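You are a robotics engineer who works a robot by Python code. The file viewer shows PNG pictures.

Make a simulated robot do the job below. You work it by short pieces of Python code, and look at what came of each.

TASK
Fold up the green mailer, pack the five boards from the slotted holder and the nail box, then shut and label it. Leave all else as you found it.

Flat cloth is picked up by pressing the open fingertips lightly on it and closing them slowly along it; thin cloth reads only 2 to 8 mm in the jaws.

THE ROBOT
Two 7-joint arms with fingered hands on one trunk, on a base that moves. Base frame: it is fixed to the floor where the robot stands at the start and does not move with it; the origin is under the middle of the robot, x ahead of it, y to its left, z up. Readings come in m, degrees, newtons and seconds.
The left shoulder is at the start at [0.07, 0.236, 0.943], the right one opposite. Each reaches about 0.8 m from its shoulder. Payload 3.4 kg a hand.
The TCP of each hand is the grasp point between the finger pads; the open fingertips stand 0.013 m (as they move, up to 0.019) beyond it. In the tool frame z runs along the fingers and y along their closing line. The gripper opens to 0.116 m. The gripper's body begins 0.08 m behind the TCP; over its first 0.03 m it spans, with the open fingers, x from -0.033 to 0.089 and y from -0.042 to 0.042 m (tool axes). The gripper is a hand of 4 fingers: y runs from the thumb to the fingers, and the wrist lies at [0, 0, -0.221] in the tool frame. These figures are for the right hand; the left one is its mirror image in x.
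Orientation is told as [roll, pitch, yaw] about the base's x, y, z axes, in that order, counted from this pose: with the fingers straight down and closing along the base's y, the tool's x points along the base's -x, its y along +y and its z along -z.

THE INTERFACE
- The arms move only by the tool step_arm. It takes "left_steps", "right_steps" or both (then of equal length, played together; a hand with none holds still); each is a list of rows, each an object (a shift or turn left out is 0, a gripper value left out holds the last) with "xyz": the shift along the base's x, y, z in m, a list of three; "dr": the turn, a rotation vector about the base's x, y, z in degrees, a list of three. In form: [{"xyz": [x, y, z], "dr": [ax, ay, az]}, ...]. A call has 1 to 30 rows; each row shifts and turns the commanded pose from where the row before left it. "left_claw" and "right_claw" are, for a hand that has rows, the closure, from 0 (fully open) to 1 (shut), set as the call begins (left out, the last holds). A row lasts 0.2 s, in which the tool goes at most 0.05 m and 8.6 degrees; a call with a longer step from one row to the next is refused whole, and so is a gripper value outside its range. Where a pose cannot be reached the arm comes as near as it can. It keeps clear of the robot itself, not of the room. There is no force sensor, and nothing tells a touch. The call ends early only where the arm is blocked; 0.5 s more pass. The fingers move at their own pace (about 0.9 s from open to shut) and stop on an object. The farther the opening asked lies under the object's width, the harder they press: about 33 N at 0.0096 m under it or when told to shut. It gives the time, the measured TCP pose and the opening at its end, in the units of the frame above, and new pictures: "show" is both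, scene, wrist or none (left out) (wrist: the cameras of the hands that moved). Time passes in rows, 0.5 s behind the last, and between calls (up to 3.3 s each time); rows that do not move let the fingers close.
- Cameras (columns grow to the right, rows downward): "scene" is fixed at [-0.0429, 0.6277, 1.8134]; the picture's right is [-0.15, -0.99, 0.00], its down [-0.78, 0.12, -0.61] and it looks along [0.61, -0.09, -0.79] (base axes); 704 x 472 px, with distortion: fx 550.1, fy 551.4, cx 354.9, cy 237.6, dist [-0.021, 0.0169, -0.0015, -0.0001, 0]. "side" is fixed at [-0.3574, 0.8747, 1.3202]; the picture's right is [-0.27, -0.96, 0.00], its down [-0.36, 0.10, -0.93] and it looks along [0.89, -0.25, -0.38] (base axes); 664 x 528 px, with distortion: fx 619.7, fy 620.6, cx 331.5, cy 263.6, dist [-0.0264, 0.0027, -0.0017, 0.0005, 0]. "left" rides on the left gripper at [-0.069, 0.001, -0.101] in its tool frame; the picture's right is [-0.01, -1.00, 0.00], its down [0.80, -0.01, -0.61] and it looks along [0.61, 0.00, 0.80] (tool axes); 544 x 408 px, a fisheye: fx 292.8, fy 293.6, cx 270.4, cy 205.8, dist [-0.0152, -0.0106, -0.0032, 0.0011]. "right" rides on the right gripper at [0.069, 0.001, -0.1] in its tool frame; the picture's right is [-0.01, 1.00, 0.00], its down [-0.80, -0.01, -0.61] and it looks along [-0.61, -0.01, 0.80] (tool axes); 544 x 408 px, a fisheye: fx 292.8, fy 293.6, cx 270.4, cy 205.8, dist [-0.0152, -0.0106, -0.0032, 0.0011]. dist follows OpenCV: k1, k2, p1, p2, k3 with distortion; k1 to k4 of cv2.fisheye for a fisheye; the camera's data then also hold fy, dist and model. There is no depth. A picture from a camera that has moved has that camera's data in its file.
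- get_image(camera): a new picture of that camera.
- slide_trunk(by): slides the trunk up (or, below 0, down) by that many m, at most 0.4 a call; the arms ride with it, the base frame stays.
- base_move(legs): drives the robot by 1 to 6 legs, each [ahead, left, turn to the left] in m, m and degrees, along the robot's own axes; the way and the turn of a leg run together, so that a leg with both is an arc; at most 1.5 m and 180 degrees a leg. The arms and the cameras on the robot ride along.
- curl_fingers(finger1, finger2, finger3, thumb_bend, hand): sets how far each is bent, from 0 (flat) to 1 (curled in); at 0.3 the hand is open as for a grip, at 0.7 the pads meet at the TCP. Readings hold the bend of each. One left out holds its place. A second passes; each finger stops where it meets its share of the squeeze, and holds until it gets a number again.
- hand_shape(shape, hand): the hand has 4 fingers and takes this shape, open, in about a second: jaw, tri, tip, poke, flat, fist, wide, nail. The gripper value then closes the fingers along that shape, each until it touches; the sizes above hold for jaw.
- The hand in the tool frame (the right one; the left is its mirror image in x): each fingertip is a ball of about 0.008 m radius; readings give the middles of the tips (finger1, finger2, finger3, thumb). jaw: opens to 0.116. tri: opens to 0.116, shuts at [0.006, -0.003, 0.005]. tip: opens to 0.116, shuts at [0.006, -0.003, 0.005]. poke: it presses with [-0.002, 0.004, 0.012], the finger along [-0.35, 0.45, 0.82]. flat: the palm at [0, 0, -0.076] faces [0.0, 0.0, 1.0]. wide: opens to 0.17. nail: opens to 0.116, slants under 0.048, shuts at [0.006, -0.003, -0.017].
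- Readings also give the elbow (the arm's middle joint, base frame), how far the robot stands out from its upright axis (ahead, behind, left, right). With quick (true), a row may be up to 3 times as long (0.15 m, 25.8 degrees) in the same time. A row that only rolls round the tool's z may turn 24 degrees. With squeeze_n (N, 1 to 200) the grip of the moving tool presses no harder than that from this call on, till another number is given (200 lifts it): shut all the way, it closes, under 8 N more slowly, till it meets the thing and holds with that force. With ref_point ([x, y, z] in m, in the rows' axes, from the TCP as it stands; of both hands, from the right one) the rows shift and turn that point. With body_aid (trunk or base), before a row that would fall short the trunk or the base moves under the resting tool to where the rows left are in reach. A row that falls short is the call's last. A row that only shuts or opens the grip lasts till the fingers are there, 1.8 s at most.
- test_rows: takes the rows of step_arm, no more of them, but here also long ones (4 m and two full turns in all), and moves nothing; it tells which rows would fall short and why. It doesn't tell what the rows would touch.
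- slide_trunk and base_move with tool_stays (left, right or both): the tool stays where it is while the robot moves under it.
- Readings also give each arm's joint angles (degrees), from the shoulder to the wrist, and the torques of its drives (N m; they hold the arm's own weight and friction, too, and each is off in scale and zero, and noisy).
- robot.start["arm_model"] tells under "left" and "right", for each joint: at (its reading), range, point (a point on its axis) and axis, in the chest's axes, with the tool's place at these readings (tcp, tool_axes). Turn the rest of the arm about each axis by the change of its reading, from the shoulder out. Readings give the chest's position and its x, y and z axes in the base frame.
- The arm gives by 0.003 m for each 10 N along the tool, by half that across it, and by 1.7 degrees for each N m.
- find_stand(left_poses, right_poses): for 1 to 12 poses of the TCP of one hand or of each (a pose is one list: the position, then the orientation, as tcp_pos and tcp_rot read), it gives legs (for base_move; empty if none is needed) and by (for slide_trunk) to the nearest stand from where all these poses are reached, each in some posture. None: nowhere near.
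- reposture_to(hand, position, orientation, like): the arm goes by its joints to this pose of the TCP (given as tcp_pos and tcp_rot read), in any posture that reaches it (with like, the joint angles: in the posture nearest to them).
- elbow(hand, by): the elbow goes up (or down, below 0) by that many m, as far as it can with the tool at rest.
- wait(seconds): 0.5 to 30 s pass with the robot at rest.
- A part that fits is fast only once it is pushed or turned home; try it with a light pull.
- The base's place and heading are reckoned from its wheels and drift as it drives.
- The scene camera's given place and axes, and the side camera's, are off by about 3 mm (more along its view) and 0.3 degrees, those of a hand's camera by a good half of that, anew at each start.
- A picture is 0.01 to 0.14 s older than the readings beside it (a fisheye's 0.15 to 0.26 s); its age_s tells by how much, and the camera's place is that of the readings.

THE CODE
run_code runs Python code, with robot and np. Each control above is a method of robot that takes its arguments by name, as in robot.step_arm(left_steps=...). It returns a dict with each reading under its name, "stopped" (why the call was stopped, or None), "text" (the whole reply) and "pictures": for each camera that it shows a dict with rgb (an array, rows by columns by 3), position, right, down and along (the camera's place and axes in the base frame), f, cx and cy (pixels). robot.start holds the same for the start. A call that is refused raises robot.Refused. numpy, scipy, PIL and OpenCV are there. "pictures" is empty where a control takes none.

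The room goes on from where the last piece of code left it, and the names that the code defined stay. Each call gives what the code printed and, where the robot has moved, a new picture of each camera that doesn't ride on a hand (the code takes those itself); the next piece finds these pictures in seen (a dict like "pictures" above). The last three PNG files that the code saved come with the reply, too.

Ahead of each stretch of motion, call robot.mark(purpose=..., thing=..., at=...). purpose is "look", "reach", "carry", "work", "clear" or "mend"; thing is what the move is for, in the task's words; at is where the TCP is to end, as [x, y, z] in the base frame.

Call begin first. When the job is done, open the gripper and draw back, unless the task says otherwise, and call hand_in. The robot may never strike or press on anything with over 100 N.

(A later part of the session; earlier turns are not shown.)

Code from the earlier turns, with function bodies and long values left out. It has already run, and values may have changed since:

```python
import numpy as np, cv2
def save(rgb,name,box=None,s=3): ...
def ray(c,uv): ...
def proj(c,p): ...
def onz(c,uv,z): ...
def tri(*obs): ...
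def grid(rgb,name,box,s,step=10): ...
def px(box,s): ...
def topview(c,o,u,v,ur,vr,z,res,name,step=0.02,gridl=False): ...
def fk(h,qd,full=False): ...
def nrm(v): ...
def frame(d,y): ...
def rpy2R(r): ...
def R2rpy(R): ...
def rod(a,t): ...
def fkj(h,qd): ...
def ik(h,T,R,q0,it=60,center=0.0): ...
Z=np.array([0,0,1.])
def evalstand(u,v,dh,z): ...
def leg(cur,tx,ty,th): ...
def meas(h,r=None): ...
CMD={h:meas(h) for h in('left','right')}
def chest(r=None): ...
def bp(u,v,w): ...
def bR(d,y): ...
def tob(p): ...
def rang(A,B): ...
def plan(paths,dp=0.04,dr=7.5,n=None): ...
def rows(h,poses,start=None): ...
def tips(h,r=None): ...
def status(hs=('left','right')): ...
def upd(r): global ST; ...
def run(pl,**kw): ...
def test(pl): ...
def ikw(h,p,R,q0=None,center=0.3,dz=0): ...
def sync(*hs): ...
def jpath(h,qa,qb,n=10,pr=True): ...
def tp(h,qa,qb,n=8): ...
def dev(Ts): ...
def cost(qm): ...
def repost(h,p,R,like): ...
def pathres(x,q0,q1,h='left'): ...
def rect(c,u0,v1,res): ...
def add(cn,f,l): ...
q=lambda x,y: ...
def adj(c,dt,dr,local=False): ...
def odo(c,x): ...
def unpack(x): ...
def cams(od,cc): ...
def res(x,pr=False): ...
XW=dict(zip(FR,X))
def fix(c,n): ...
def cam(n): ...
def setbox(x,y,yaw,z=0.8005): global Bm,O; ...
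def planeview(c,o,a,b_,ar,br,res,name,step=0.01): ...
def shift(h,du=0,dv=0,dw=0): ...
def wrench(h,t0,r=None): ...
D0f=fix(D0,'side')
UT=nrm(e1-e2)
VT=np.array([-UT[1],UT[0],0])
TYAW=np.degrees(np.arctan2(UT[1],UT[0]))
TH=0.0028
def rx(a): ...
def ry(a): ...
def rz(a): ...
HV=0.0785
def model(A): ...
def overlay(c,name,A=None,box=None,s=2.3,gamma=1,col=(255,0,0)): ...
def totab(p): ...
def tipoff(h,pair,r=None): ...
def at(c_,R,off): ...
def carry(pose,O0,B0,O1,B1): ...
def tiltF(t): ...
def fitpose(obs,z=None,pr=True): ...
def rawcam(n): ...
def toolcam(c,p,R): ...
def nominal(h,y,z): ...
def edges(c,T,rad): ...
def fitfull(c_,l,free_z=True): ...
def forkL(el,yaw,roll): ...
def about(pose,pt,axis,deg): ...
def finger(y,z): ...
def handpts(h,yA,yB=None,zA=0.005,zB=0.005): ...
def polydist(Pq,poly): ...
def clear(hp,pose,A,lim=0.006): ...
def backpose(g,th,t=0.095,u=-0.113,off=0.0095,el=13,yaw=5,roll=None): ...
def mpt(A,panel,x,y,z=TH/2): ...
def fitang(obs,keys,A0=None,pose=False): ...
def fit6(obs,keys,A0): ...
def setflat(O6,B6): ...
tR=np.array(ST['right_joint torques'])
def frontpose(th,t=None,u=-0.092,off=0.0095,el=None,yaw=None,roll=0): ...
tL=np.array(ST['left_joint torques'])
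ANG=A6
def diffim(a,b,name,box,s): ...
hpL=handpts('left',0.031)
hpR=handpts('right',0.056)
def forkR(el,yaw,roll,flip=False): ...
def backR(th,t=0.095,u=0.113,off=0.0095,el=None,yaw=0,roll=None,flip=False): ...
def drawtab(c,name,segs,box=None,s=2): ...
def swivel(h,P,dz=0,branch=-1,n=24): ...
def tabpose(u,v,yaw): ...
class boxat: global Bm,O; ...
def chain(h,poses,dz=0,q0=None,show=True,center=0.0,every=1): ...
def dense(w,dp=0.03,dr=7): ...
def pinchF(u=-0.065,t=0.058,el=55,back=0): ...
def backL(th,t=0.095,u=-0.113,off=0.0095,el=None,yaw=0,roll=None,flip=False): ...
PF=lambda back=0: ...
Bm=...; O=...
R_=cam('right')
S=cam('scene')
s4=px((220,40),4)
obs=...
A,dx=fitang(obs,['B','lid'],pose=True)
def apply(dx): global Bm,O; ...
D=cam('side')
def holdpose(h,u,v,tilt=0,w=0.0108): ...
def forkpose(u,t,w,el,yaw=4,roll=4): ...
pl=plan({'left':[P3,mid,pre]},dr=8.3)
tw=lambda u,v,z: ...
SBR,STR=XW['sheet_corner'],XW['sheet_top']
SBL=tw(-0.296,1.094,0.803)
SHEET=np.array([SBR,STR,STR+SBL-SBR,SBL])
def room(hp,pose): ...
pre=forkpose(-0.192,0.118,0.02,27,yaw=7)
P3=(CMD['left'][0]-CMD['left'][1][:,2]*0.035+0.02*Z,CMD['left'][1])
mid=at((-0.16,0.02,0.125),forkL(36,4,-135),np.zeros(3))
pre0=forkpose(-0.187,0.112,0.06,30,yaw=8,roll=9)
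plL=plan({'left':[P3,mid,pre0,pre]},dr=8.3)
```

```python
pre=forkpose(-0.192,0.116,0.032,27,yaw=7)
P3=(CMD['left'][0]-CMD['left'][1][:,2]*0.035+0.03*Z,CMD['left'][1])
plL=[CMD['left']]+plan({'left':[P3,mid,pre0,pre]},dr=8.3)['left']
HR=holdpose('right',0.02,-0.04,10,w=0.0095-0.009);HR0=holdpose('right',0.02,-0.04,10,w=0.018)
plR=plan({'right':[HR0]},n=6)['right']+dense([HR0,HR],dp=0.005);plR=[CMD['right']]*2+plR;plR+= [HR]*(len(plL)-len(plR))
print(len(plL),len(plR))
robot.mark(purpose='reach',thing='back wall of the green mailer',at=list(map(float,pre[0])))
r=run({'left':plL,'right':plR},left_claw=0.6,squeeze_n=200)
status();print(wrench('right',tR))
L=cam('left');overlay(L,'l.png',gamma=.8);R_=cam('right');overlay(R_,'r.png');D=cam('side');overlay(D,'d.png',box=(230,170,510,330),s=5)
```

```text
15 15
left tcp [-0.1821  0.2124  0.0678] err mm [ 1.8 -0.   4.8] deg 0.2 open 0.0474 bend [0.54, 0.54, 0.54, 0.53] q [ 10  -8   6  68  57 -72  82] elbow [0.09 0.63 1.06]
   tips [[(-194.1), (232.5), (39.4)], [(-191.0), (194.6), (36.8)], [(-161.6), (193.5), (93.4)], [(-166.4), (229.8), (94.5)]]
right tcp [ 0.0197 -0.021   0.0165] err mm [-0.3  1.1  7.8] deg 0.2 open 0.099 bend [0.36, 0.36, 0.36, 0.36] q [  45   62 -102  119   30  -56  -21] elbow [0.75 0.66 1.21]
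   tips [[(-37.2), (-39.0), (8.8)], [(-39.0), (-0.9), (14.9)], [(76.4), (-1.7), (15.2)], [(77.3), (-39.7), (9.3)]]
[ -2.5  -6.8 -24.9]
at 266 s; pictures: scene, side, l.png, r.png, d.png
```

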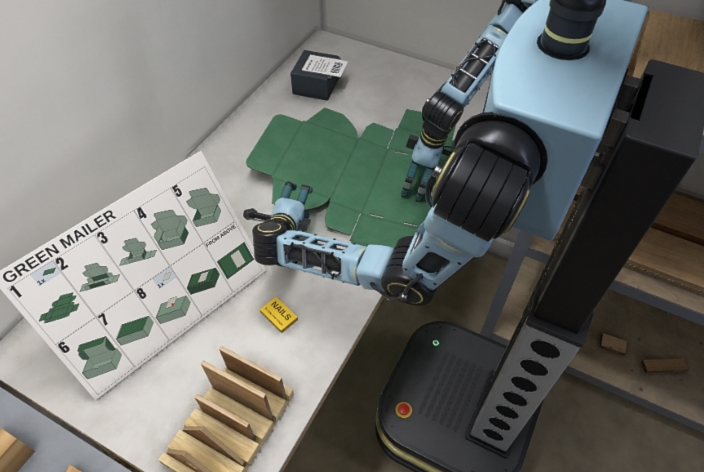

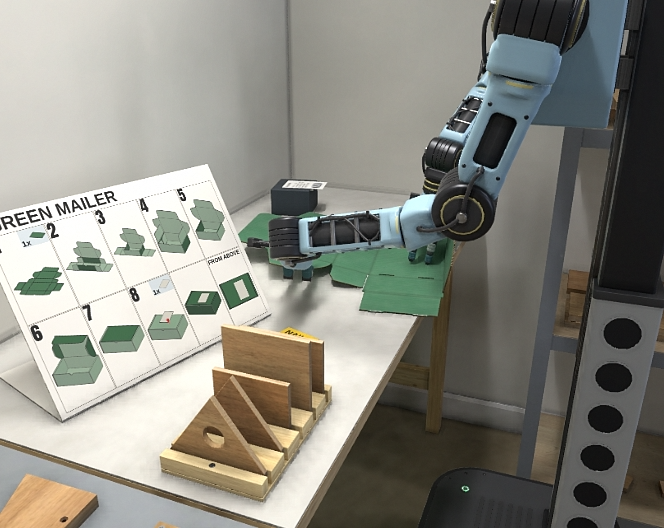

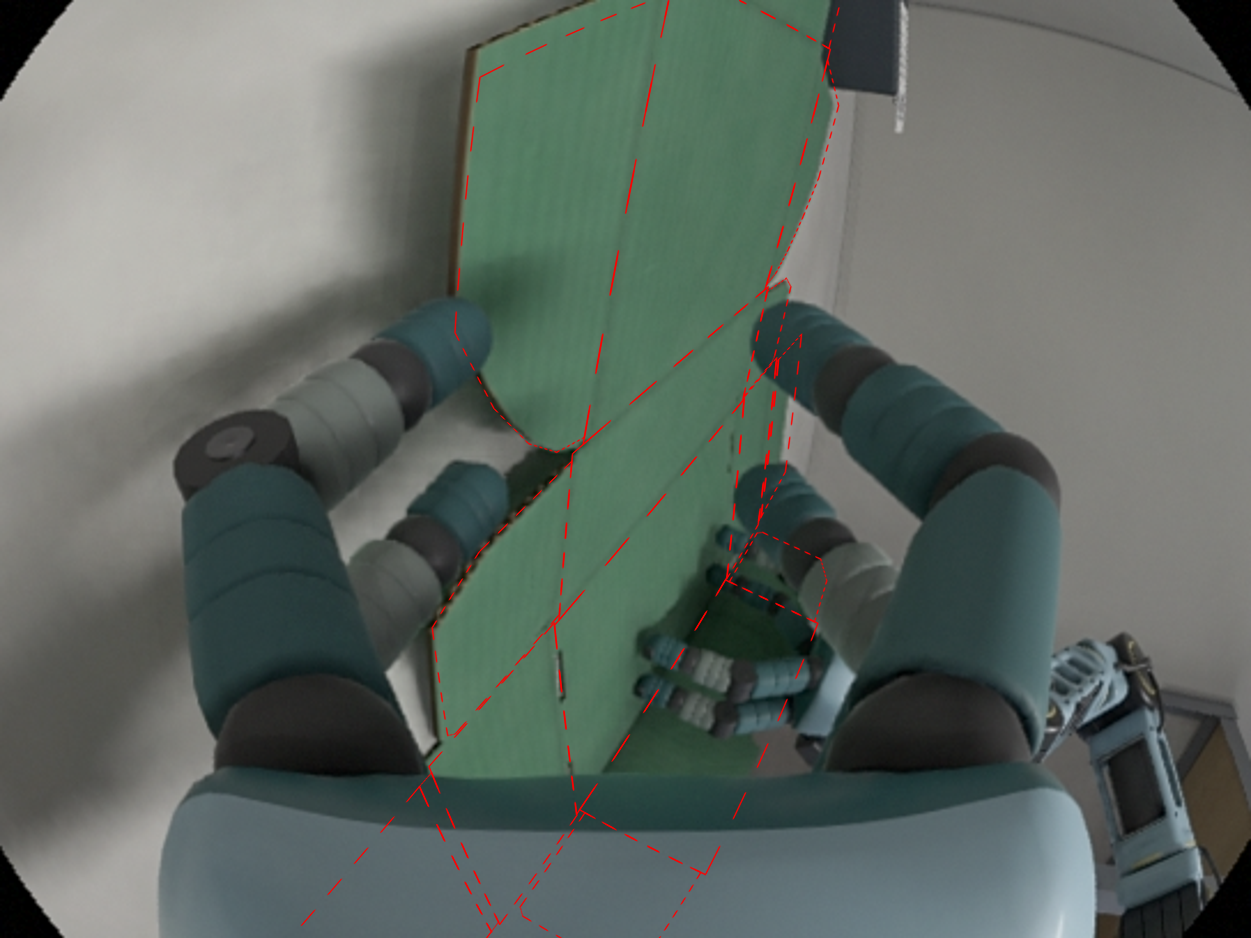

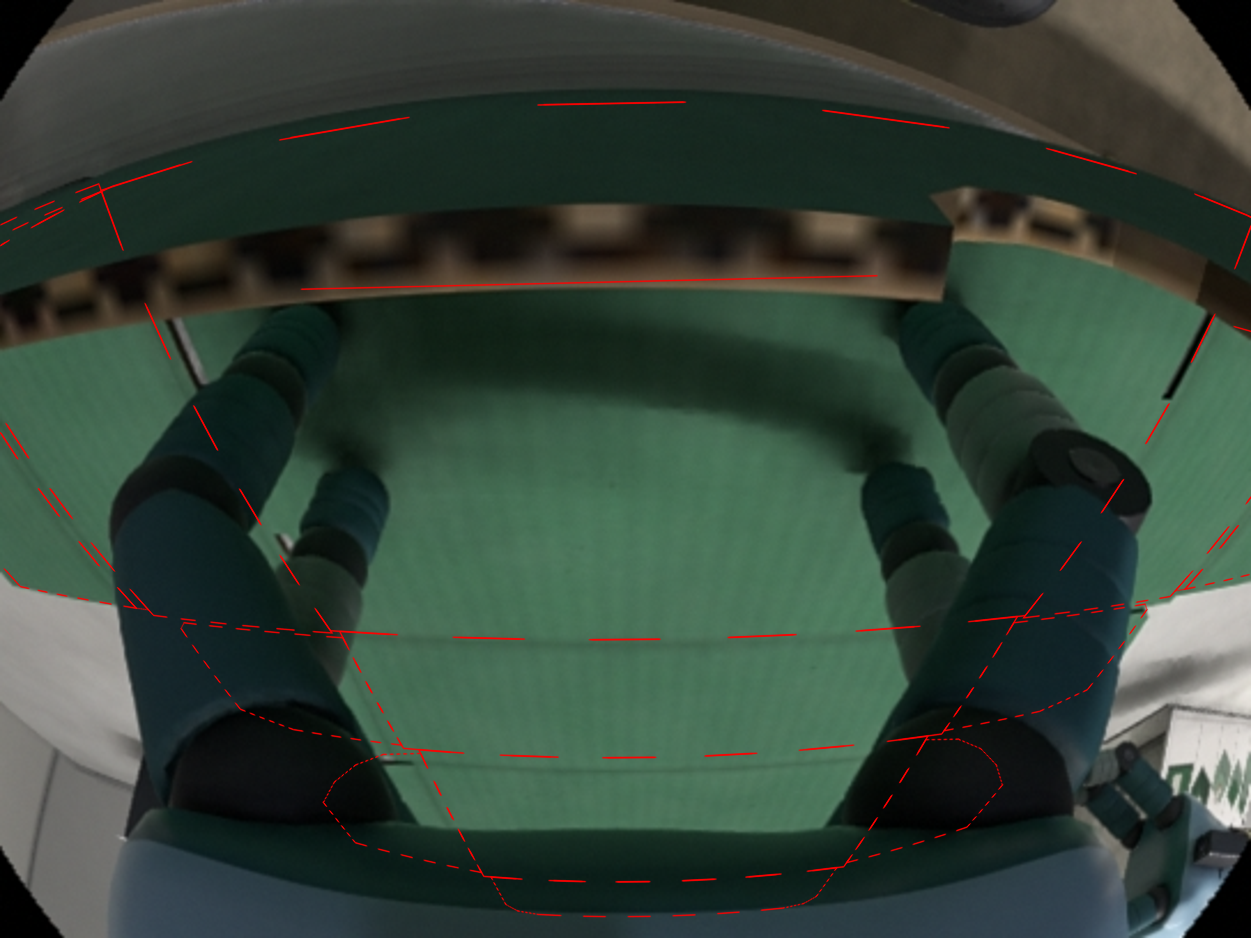

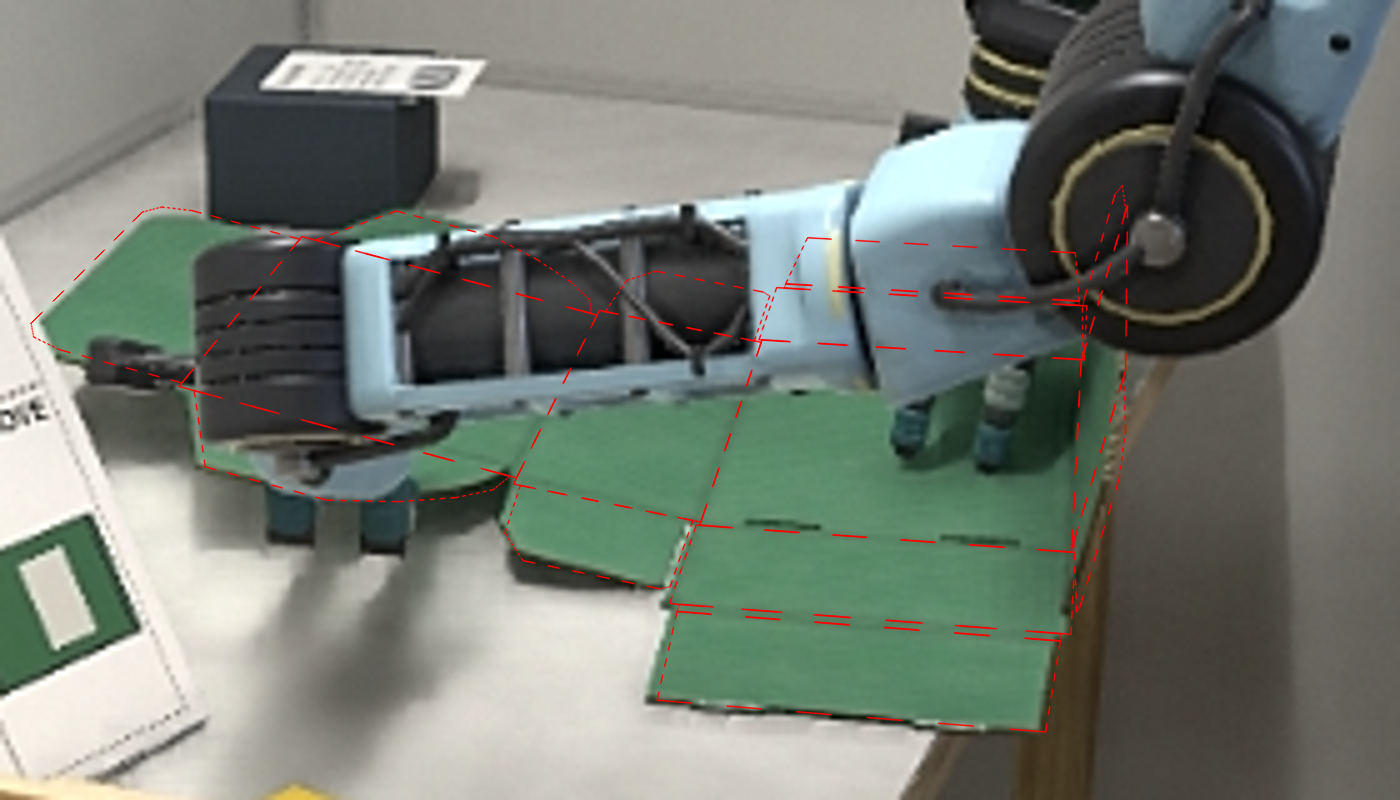

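```python
d5b=px((230,170),5)
obs=[(L,q(476,47),'dL',(-0.182,0.282,TH)),(L,q(436,628),'eBL',(-0.191,0.143,TH)),(L,q(558,652),'base',(-0.114,0.058)),(L,q(562,698),'base',(-0.114,0.025)),
(D,d5b(648,698),'iL',(-0.2905,0.0725)),(D,d5b(1043,729),'iL',(-0.2905,-0.0725)),(D,d5b(520,555),'eBL',(-0.191,0.143)),
(R_,q(176,320),'base',(0.114,-0.058)),(R_,q(1211,315),'base',(-0.114,-0.058)),(R_,q(1167,397),'base',(-0.114,-0.025)),(R_,q(282,535),'base',(0.114,0.025))]
A,dx=fitang(obs,['B','lid'],pose=True);ANG.update(A);apply(dx)
overlay(L,'l.png',gamma=.8)
sync('left')
def backL2(th,u,t,el,yaw,roll,off=0.0095):
    c_=np.array([0,HV,TH/2])+rx(th)@np.array([u,t,-off]);return at(c_,forkL(el,yaw,roll+180),np.array([0.019,0.031,0.005]))
SCH=[(20,-0.128,0.102,25,6,8),(30,-0.12,0.096,21,5,15),(45,-0.115,0.093,14,3,25),(60,-0.112,0.092,9,1,36),(75,-0.111,0.091,7,0,48),(90,-0.11,0.09,6,0,61),(105,-0.11,0.09,6,0,75),(120,-0.11,0.09,6,0,89),(133,-0.11,0.09,6,0,101)]
ins=[forkpose(-0.188,0.115,0.0115,27,yaw=7,roll=3),forkpose(-0.138,0.112,0.0115,27,yaw=7,roll=3)]
for P in dense([CMD['left']]+ins,dp=0.0125): print(tob(P[0]),clear(hpL,P,ANG),room(hpL,P))
for s in SCH:
    P=backL2(*s);pl_=hpL[1]@P[1].T+P[0];pr_=hpR[1]@meas('right')[1].T+meas('right')[0];dd=np.linalg.norm(pl_[:,None]-pr_[None],axis=2)-hpL[2][:,None]-hpR[2][None]
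    print(s[0],clear(hpL,P,dict(ANG,B=s[0],lid=min(0,(104-s[0])*1.25))),room(hpL,P),'hands',round(dd.min()*1000))
chain('left',dense([CMD['left']]+ins+[backL2(*s) for s in SCH]),every=4,center=0.005)
```

```text
{'B': np.float64(11.1), 'lid': np.float64(-0.4)} [-2.1  6.8  0.6] res [-0.2  2.2 -0.7  1.4  1.2 -3.1  1.8 -2.1 -0.4  0.9 -1.6  0.7 -1.8  0.  -2.2 -7.9 -1.9 -3.8 -5.1  5.3  8.1  6.5]
box at [0.4821 0.8093 0.8005] 11.2
[-0.1788  0.2093  0.0571] dL/f1tip -1 sheet/cam 19
[-0.1798  0.2112  0.0465]  sheet/cam 18
[-0.1736  0.2116  0.0422] table/f2dist 4 sheet/cam 25
[-0.1627  0.2109  0.0422] table/f2dist 4 sheet/cam 35
[-0.1519  0.2103  0.0422] dL/f2tip 3, table/f2dist 4 sheet/cam 46
[-0.141   0.2096  0.0422] dL/f2dist 1, table/f2dist 4 sheet/wrist 50
[-0.1301  0.2089  0.0422] dL/f2dist 0, table/f2dist 4 sheet/wrist 49
20 dL/f1prox -2 sheet/wrist 64 hands 182
30 lid/f2tip 5, dL/f1prox -5 sheet/wrist 76 hands 164
45 B/f2tip 5, lid/f2tip 2, dL/f2tip 0 sheet/wrist 88 hands 146
60 B/f2tip 4, lid/f2tip 0, dL/f2tip 0 sheet/wrist 103 hands 128
75 B/f2tip 3, lid/f2tip 0, dL/f2tip 0 sheet/wrist 126 hands 109
90 B/f2tip 3, lid/f2tip 0, dL/f2tip 0 sheet/wrist 152 hands 88
105 B/f2tip 3, lid/f2tip -0, dL/f2tip -0 sheet/wrist 177 hands 71
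120 B/f2tip 3, lid/f2tip -3, dL/f2tip -3 sheet/wrist 196 hands 61
133 B/f2tip 3, lid/f1tip -9, dL/f1prox -8 sheet/wrist 207 hands 60
   [-0.117  0.186  0.066] [ 10 -11  -1  64  60 -64  73] 0.0 elbow [0.11 0.63 1.06] wrist [0.14 0.91 0.95]
   [-0.111  0.136  0.109] [  2  -8  -5  73  76 -69  45] 0.0 elbow [0.1  0.59 1.05] wrist [0.13 0.87 0.95]
   [-0.112  0.072  0.123] [-10  -5 -10  84  82 -67  17] 0.0 elbow [0.09 0.53 1.05] wrist [0.14 0.82 0.95]
   [-0.113  0.014  0.106] [-19  -2 -15  88  86 -63 -15] 0.0 elbow [0.07 0.49 1.05] wrist [0.15 0.76 0.93]
   [-0.114 -0.01   0.087] [-21  -2 -16  86  88 -61 -34] 0.0 elbow [0.07 0.48 1.06] wrist [0.16 0.73 0.91]
at 266 s; pictures: l.png
```

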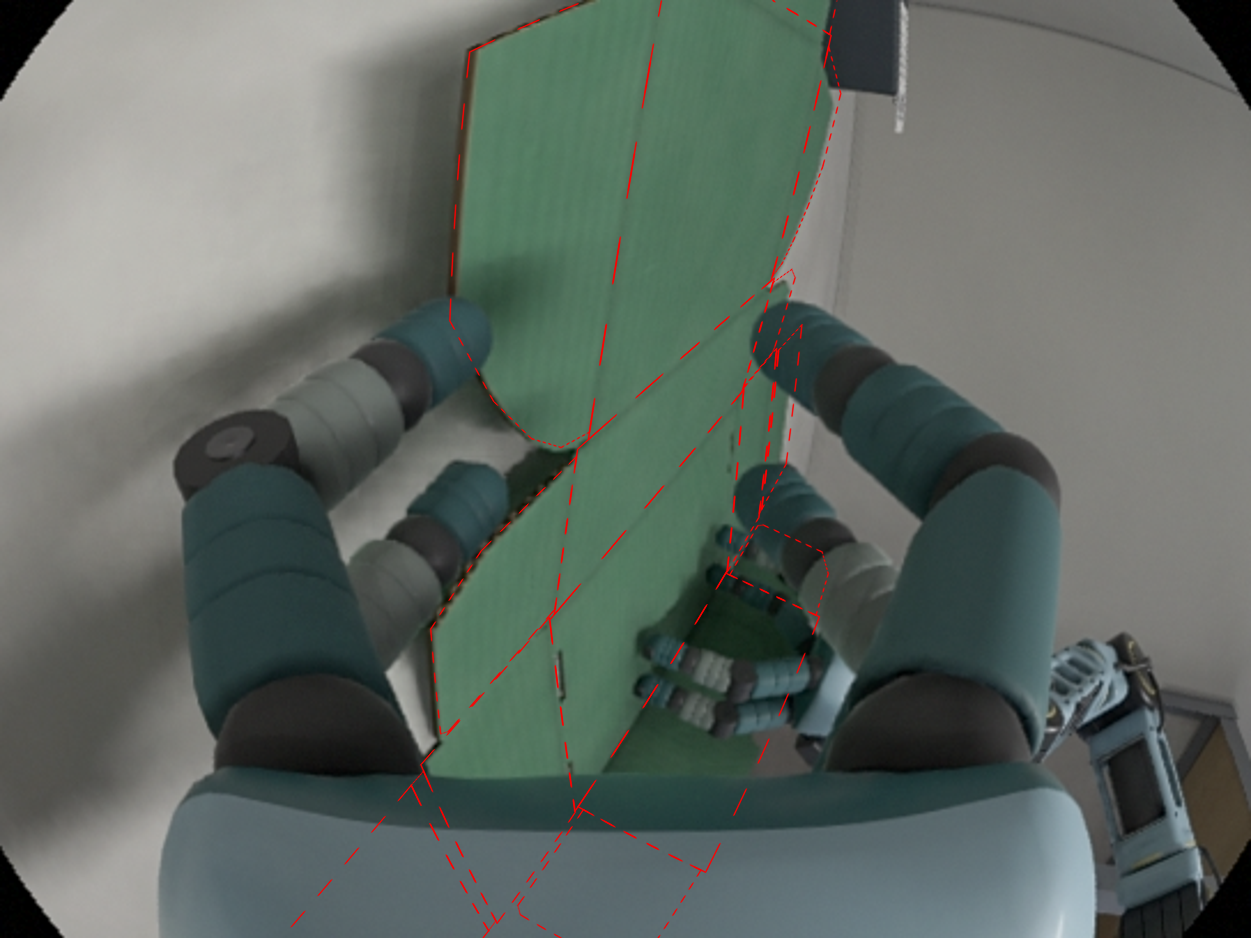

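```python
obs=[o for o in obs if not (o[0] is R_ and o[3][1]==-0.058)]
A,dx=fitang(obs,['B','lid'],pose=True);ANG.update(A);apply(dx)
ins=[forkpose(-0.193,0.11,0.0125,27,yaw=7,roll=3),forkpose(-0.14,0.111,0.0115,27,yaw=7,roll=3)]
for P in dense([CMD['left']]+ins,dp=0.0125): print(tob(P[0]),clear(hpL,P,ANG),room(hpL,P))
pl=plan({'left':ins[:1]},dp=0.014)['left']+[ins[0]]+dense(ins+[backL2(*s) for s in SCH[:3]],dp=0.018,dr=6)
robot.mark(purpose='work',thing='back wall of the green mailer',at=list(map(float,pl[-1][0])))
r=run({'left':pl})
status();print(wrench('right',tR),wrench('left',tL))
ANG['B']=45
L=cam('left');overlay(L,'l.png',gamma=.8);R_=cam('right');overlay(R_,'r.png');S=cam('scene');overlay(S,'s.png',box=(220,40,500,320),s=4)
```

```text
{'B': np.float64(10.2), 'lid': np.float64(-1.1)} [-1.1 -5.7 -1.5] res [-0.2  3.9  0.7 -1.1  1.6 -1.5  1.8 -0.2 -1.3  0.6 -2.7  1.3 -1.3  0.  -1.5  2.   3.7 -1.8]
box at [0.4822 0.8035 0.8005] 9.8
[-0.1835  0.2078  0.0568] dL/f1tip 4 sheet/cam 20
[-0.1848  0.2071  0.0458]  sheet/cam 19
[-0.1766  0.2071  0.0431] dL/f1tip 5, table/f2dist 5 sheet/cam 28
[-0.1655  0.2073  0.0429] dL/f1tip 3, table/f2dist 5 sheet/cam 39
[-0.1544  0.2075  0.0427] dL/f2tip 1, table/f2dist 5 sheet/cam 49
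[-0.1433  0.2077  0.0424] dL/f2tip -1, table/f2dist 4 sheet/wrist 49
[-0.1321  0.2079  0.0422] dL/f2dist -2, table/f2dist 4 sheet/wrist 47
left tcp [-0.1127  0.1565  0.0947] err mm [-1.3  1.2 -2. ] deg 0.5 open 0.048 bend [0.54, 0.53, 0.54, 0.53] q [  5  -8  -5  69  73 -67  54] elbow [0.09 0.61 1.06]
   tips [[(-115.8), (187.5), (74.0)], [(-116.3), (152.5), (57.0)], [(-101.2), (126.0), (114.1)], [(-100.7), (160.0), (128.0)]]
right tcp [ 0.0238 -0.0219  0.0163] err mm [0.3 1.  7.6] deg 0.4 open 0.0985 bend [0.35, 0.36, 0.36, 0.36] q [  45   61 -102  118   30  -56  -21] elbow [0.76 0.66 1.21]
   tips [[(-34.8), (-40.9), (7.9)], [(-35.2), (-2.6), (14.6)], [(80.2), (-1.8), (15.0)], [(81.8), (-38.4), (9.2)]]
[ -3.9  -4.9 -26.8] [ 8.6 13.  -0.7]
at 269 s; pictures: scene, side, l.png, r.png, s.png
```

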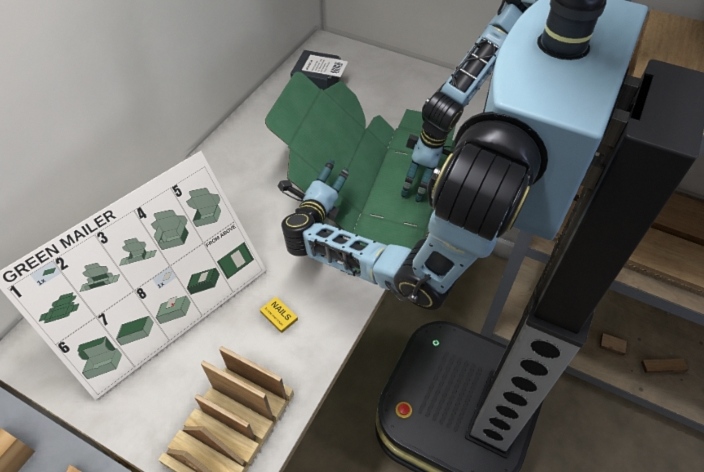

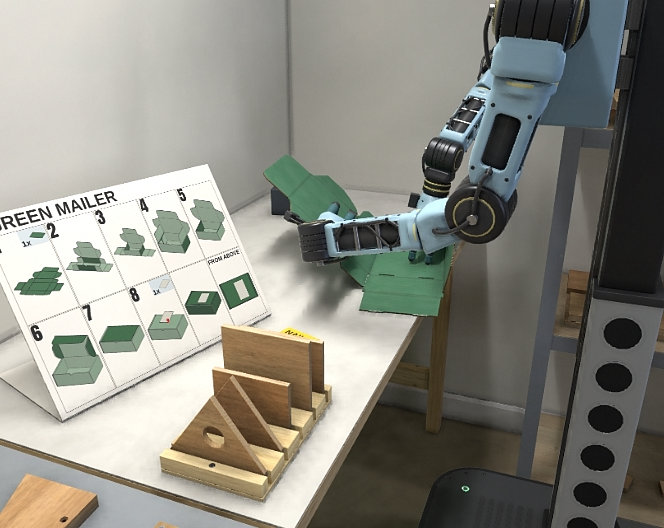

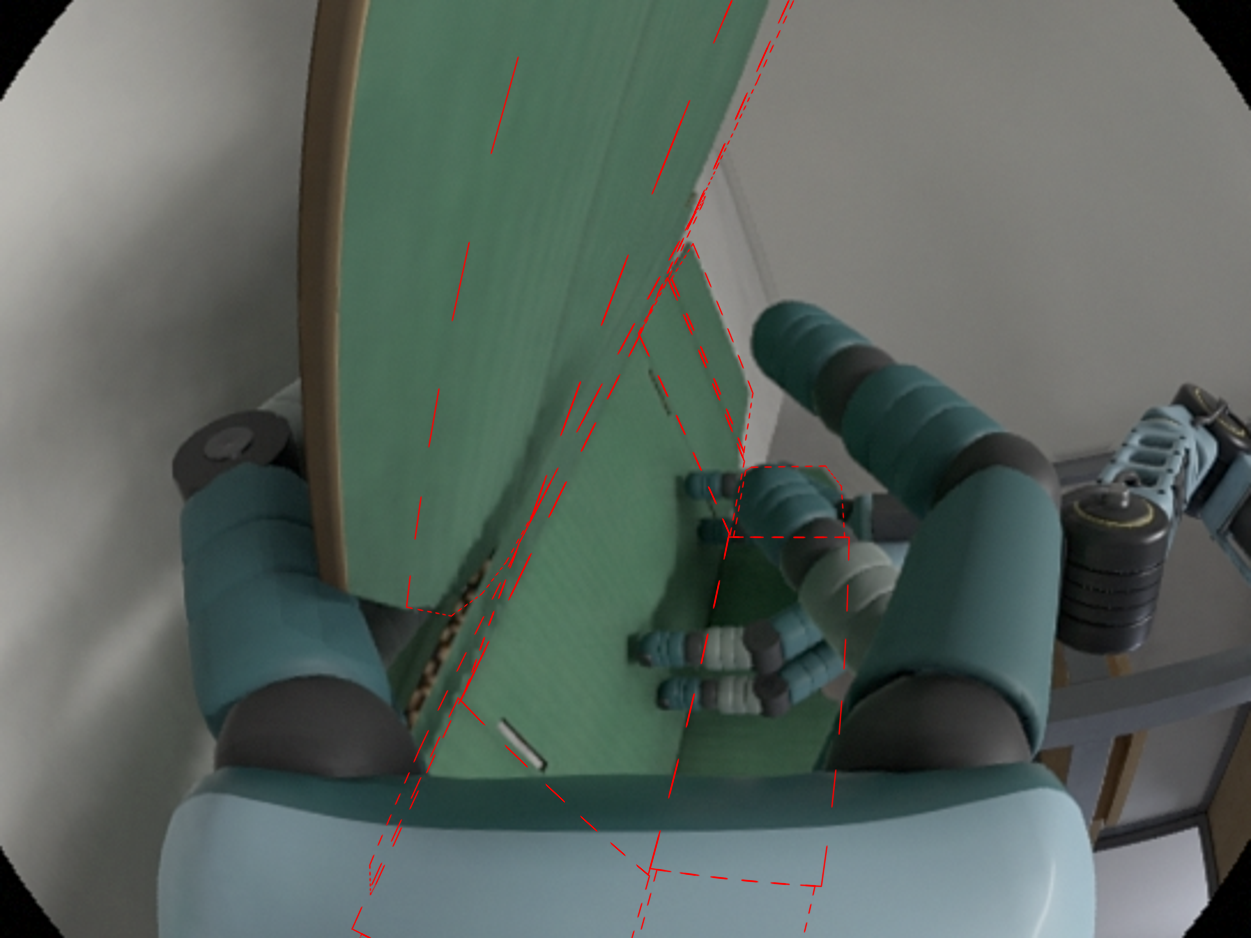

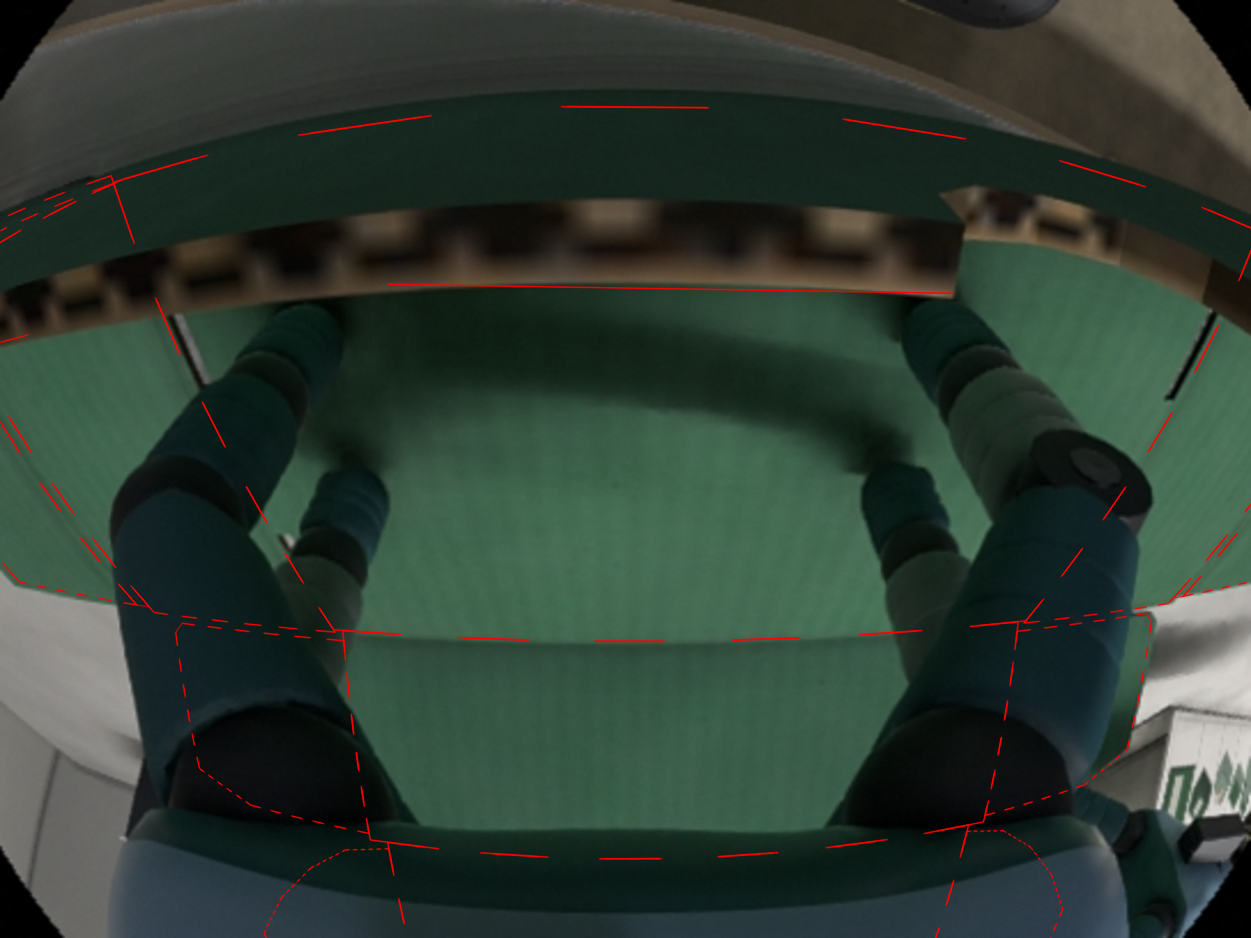

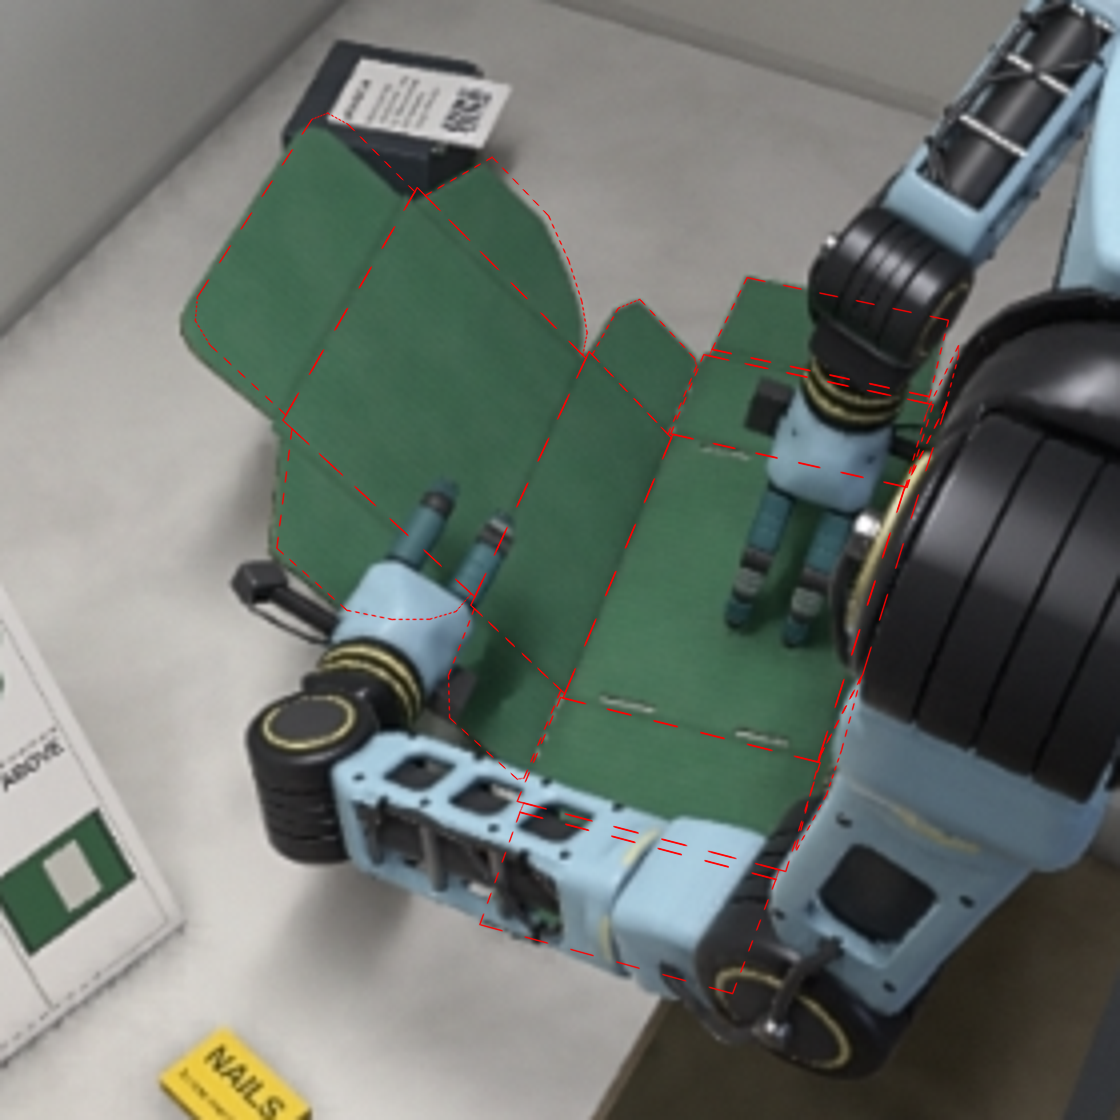

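```python
apply([-0.5,0.5,0.6])
def mind(hp,pose,A,skip=()):
    nm,Pq,rad=hp;Pq=(Pq@pose[1].T+pose[0]-O)@Bm;best=(9,'')
    m=np.array([n not in skip for n in nm])
    for k,poly in model(A).items():
        if k[0]=='T':continue
        d=np.where(m,polydist(Pq,poly)-rad-TH/2,9);i=d.argmin()
        if d[i]<best[0]:best=(d[i],k+'/'+nm[i])
    return best
for th,lid in ((105,-4),(120,-22),(133,-38)):
    res=[]
    for t in (0.078,0.084):
      for el in (0,5,10):
        for yaw in (-8,0,8):
          for roll in (th-55,th-45,th-35):
            P=backL2(th,-0.11,t,el,yaw,roll);res.append((mind(hpL,P,dict(ANG,B=th,lid=lid),('f2tip',)),t,el,yaw,roll))
    res.sort(key=lambda x:-x[0][0]);print(th,[(round(a[0][0]*1000,1),a[0][1])+a[1:] for a in res[:6]])
```

```text
box at [0.4816 0.8039 0.8005] 10.4
105 [(np.float64(4.3), 'eBL/f2dist', 0.084, 0, -8, 70), (np.float64(4.2), 'eBL/f2dist', 0.078, 0, -8, 70), (np.float64(3.0), 'eBL/f2dist', 0.078, 5, 0, 70), (np.float64(3.0), 'eBL/f2dist', 0.084, 0, 0, 70), (np.float64(2.9), 'dL/body', 0.084, 5, 0, 70), (np.float64(2.0), 'eBL/f2dist', 0.084, 5, 8, 70)]
120 [(np.float64(5.0), 'eBL/f2dist', 0.078, 10, -8, 85), (np.float64(4.5), 'eBL/f2dist', 0.078, 5, -8, 85), (np.float64(4.1), 'eBL/f2dist', 0.078, 0, -8, 85), (np.float64(4.0), 'eBL/f2dist', 0.078, 5, -8, 75), (np.float64(4.0), 'dL/f2dist', 0.084, 10, -8, 85), (np.float64(3.9), 'dL/f2dist', 0.084, 5, -8, 85)]
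133 [(np.float64(4.0), 'eBL/f2dist', 0.078, 5, -8, 88), (np.float64(3.5), 'dL/cam', 0.078, 10, -8, 88), (np.float64(3.4), 'eBL/f2dist', 0.078, 5, -8, 78), (np.float64(3.3), 'eBL/f2dist', 0.078, 0, -8, 88), (np.float64(2.9), 'eBL/f2dist', 0.078, 5, 0, 88), (np.float64(2.7), 'eBL/f2dist', 0.078, 0, -8, 78)]
at 269 s; pictures: none, as the robot has not moved
```

```python
SCH2=[(60,-0.112,0.091,9,0,36),(75,-0.11,0.088,6,-2,46),(90,-0.109,0.084,5,-4,58),(105,-0.109,0.080,5,-7,70),(120,-0.109,0.078,5,-8,82),(132,-0.109,0.078,5,-8,88)]
pl=plan({'left':[backL2(*s) for s in SCH2]},dp=0.016,dr=7);test(pl)
robot.mark(purpose='work',thing='back wall of the green mailer',at=list(map(float,pl['left'][-1][0])))
r=run(pl)
status();print(wrench('right',tR),wrench('left',tL))
ANG.update(B=132,lid=-30)
L=cam('left');overlay(L,'l.png',gamma=.7);R_=cam('right');overlay(R_,'r.png',gamma=.7);D=cam('side');overlay(D,'d.png',box=(260,100,510,330),s=5)
```

```text
every row is in reach
left fingertips at the last pose, as now bent (base frame): [[0.793, 0.421, 0.902], [0.791, 0.422, 0.864], [0.753, 0.37, 0.866], [0.757, 0.37, 0.903]]
left tcp [-0.1171  0.0039  0.0861] err mm [-0.7  0.1 -0.1] deg 1.1 open 0.0475 bend [0.54, 0.51, 0.54, 0.55] q [-13  -5 -10  79  83 -75 -22] elbow [0.08 0.52 1.05]
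   tips [[(-107.4), (34.9), (104.7)], [(-109.5), (37.9), (65.4)], [(-118.6), (-28.9), (67.2)], [(-115.2), (-27.6), (104.2)]]
right tcp [ 0.0239 -0.0228  0.0164] err mm [0.2 0.9 7.7] deg 0.4 open 0.0981 bend [0.36, 0.36, 0.36, 0.37] q [  45   61 -102  118   30  -56  -21] elbow [0.76 0.66 1.21]
   tips [[(-34.8), (-41.4), (8.2)], [(-35.0), (-3.0), (14.8)], [(80.4), (-3.0), (14.9)], [(82.1), (-40.1), (9.1)]]
[ -3.2  -6.2 -22.6] [  4.4   0.3 -11.7]
at 272 s; pictures: scene, side, l.png, r.png, d.png
```

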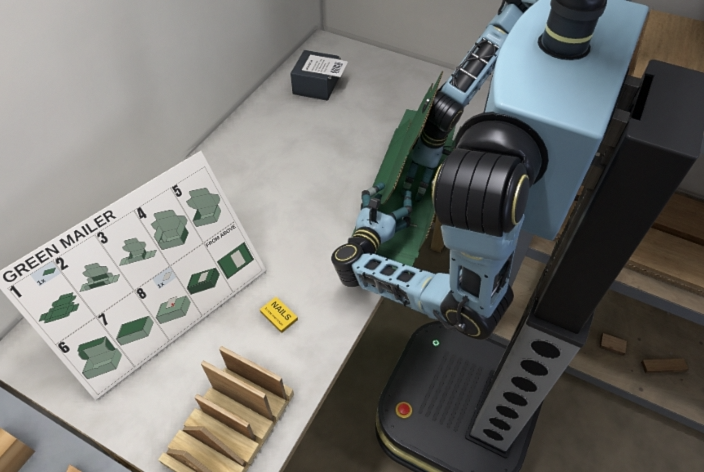

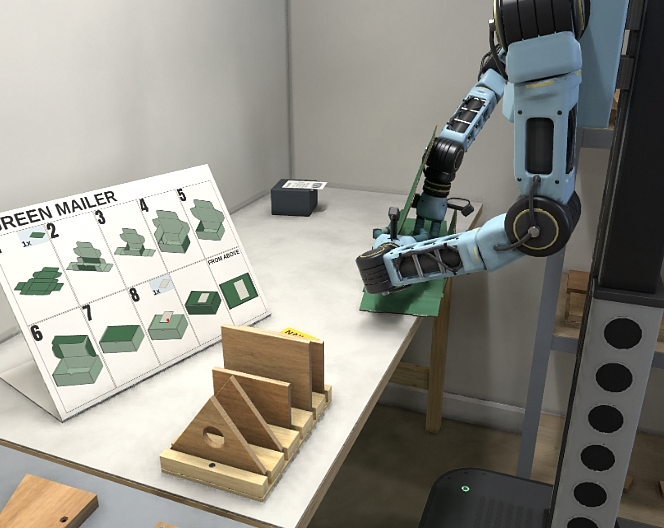

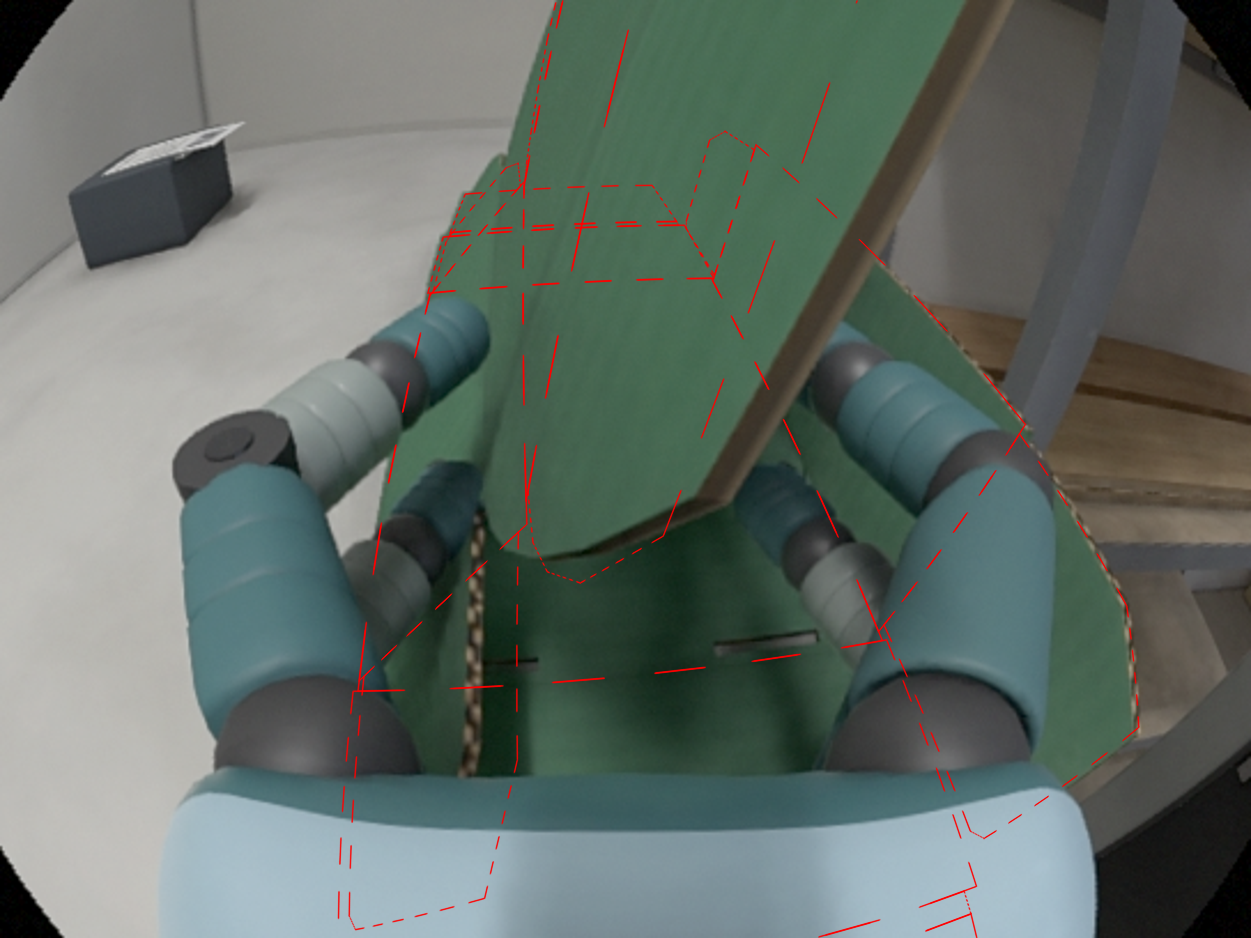

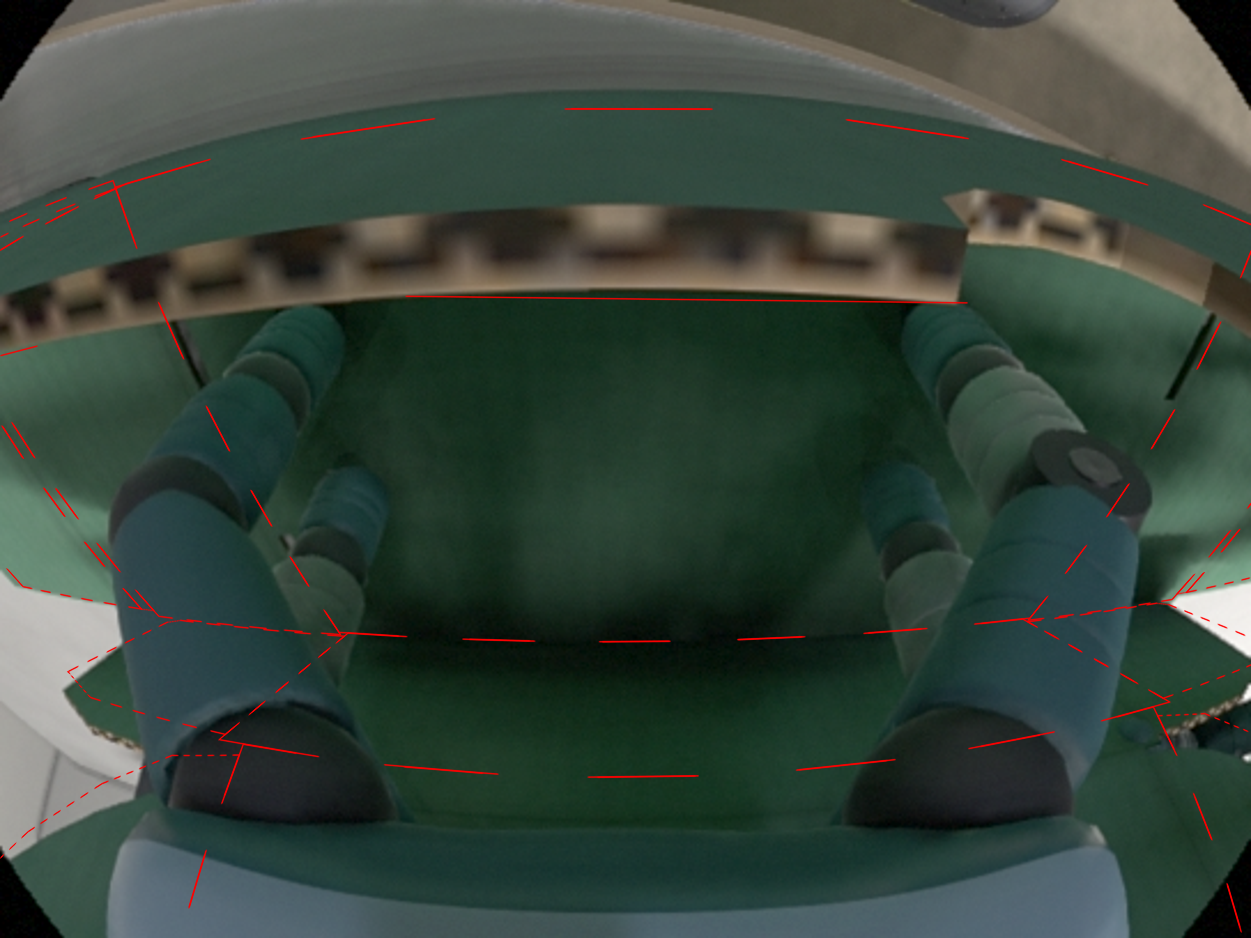

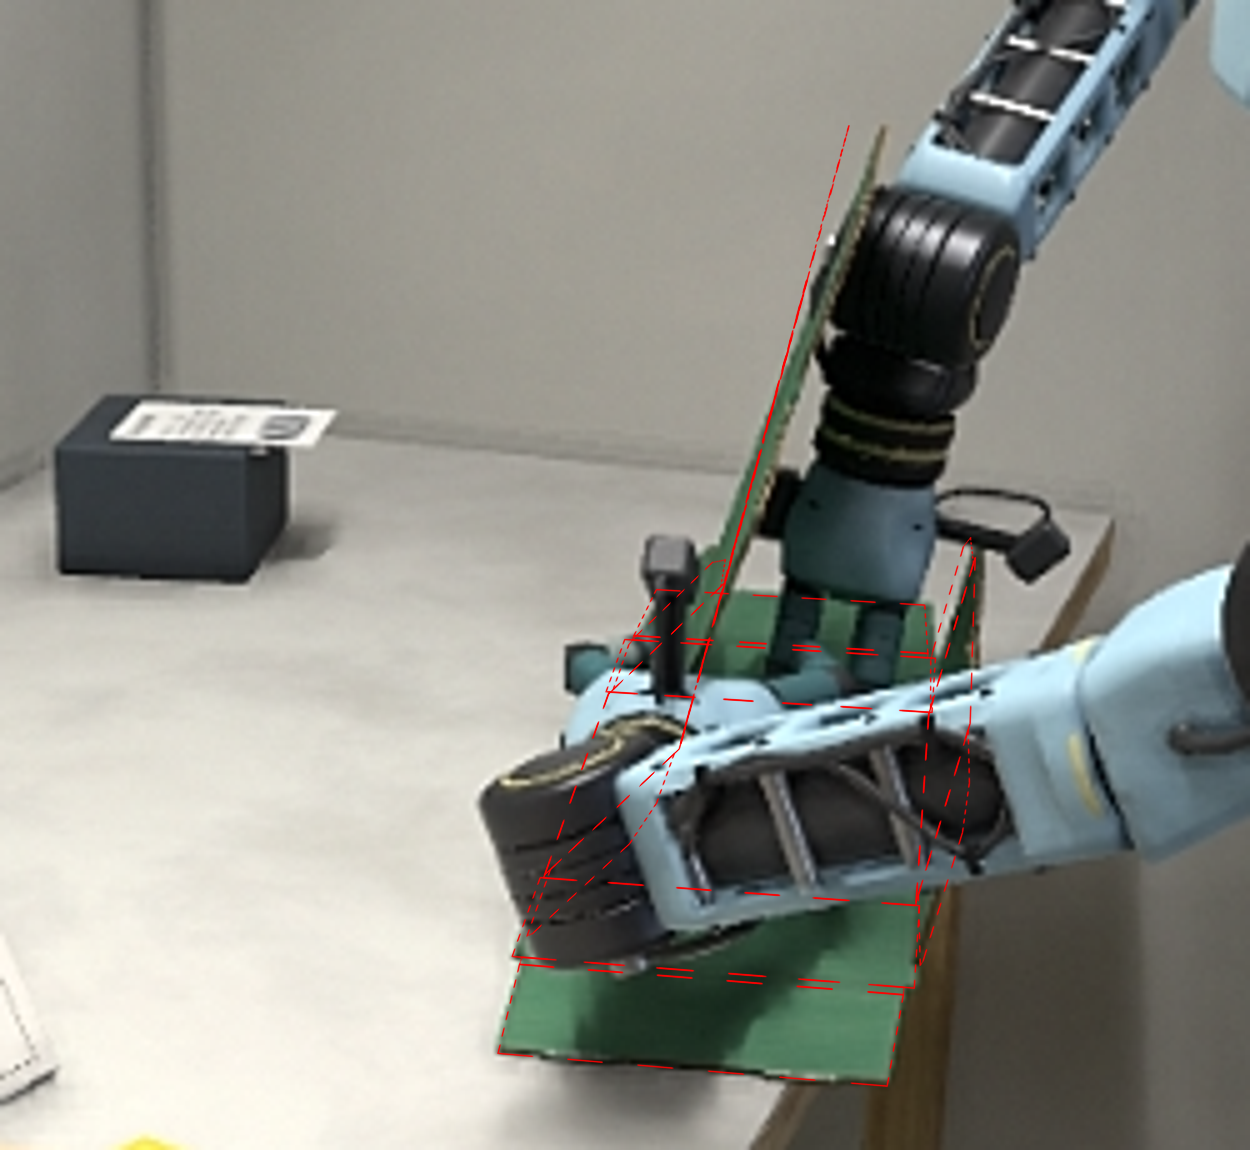

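```python
A,_=fitang([(R_,q(65,690),'eBR',(0.191,0.143,0.0014)),(L,q(505,153),'eBR',(0.168,0.155,0.0014))],['B'])
pl=plan({'left':[backL2(142,-0.109,0.078,5,-8,95)]},dp=0.008)
robot.mark(purpose='work',thing='back wall of the green mailer',at=list(map(float,pl['left'][-1][0])))
r=run(pl);upd(robot.wait(seconds=8))
status();print(wrench('right',tR),wrench('left',tL))
ANG.update(B=134,lid=-27)
L=cam('left');overlay(L,'l.png',gamma=.7);R_=cam('right');overlay(R_,'r.png',gamma=.7);D=cam('side');overlay(D,'d.png',box=(260,100,510,330),s=5)
```

```text
{'B': np.float64(126.4)} [] res [ 3.3 -0.   1.   1.3]
left tcp [-0.1195 -0.0077  0.0727] err mm [-2.4  1.2 -0.8] deg 0.8 open 0.0459 bend [0.54, 0.54, 0.54, 0.55] q [-14  -5 -11  77  84 -74 -31] elbow [0.09 0.52 1.05]
   tips [[(-109.9), (21.1), (94.5)], [(-111.9), (25.2), (56.4)], [(-121.0), (-38.0), (50.1)], [(-118.3), (-41.1), (87.1)]]
right tcp [ 0.0237 -0.0234  0.0167] err mm [-0.   0.2  8. ] deg 0.4 open 0.0979 bend [0.36, 0.36, 0.36, 0.37] q [  45   61 -102  119   30  -56  -21] elbow [0.76 0.66 1.21]
   tips [[(-33.4), (-41.4), (9.9)], [(-35.2), (-3.6), (15.0)], [(80.2), (-3.8), (15.3)], [(80.9), (-40.6), (10.0)]]
[ -0.9  -3.9 -23.6] [ 2.5 -2.5 -7.4]
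at 281 s; pictures: scene, side, l.png, r.png, d.png
```

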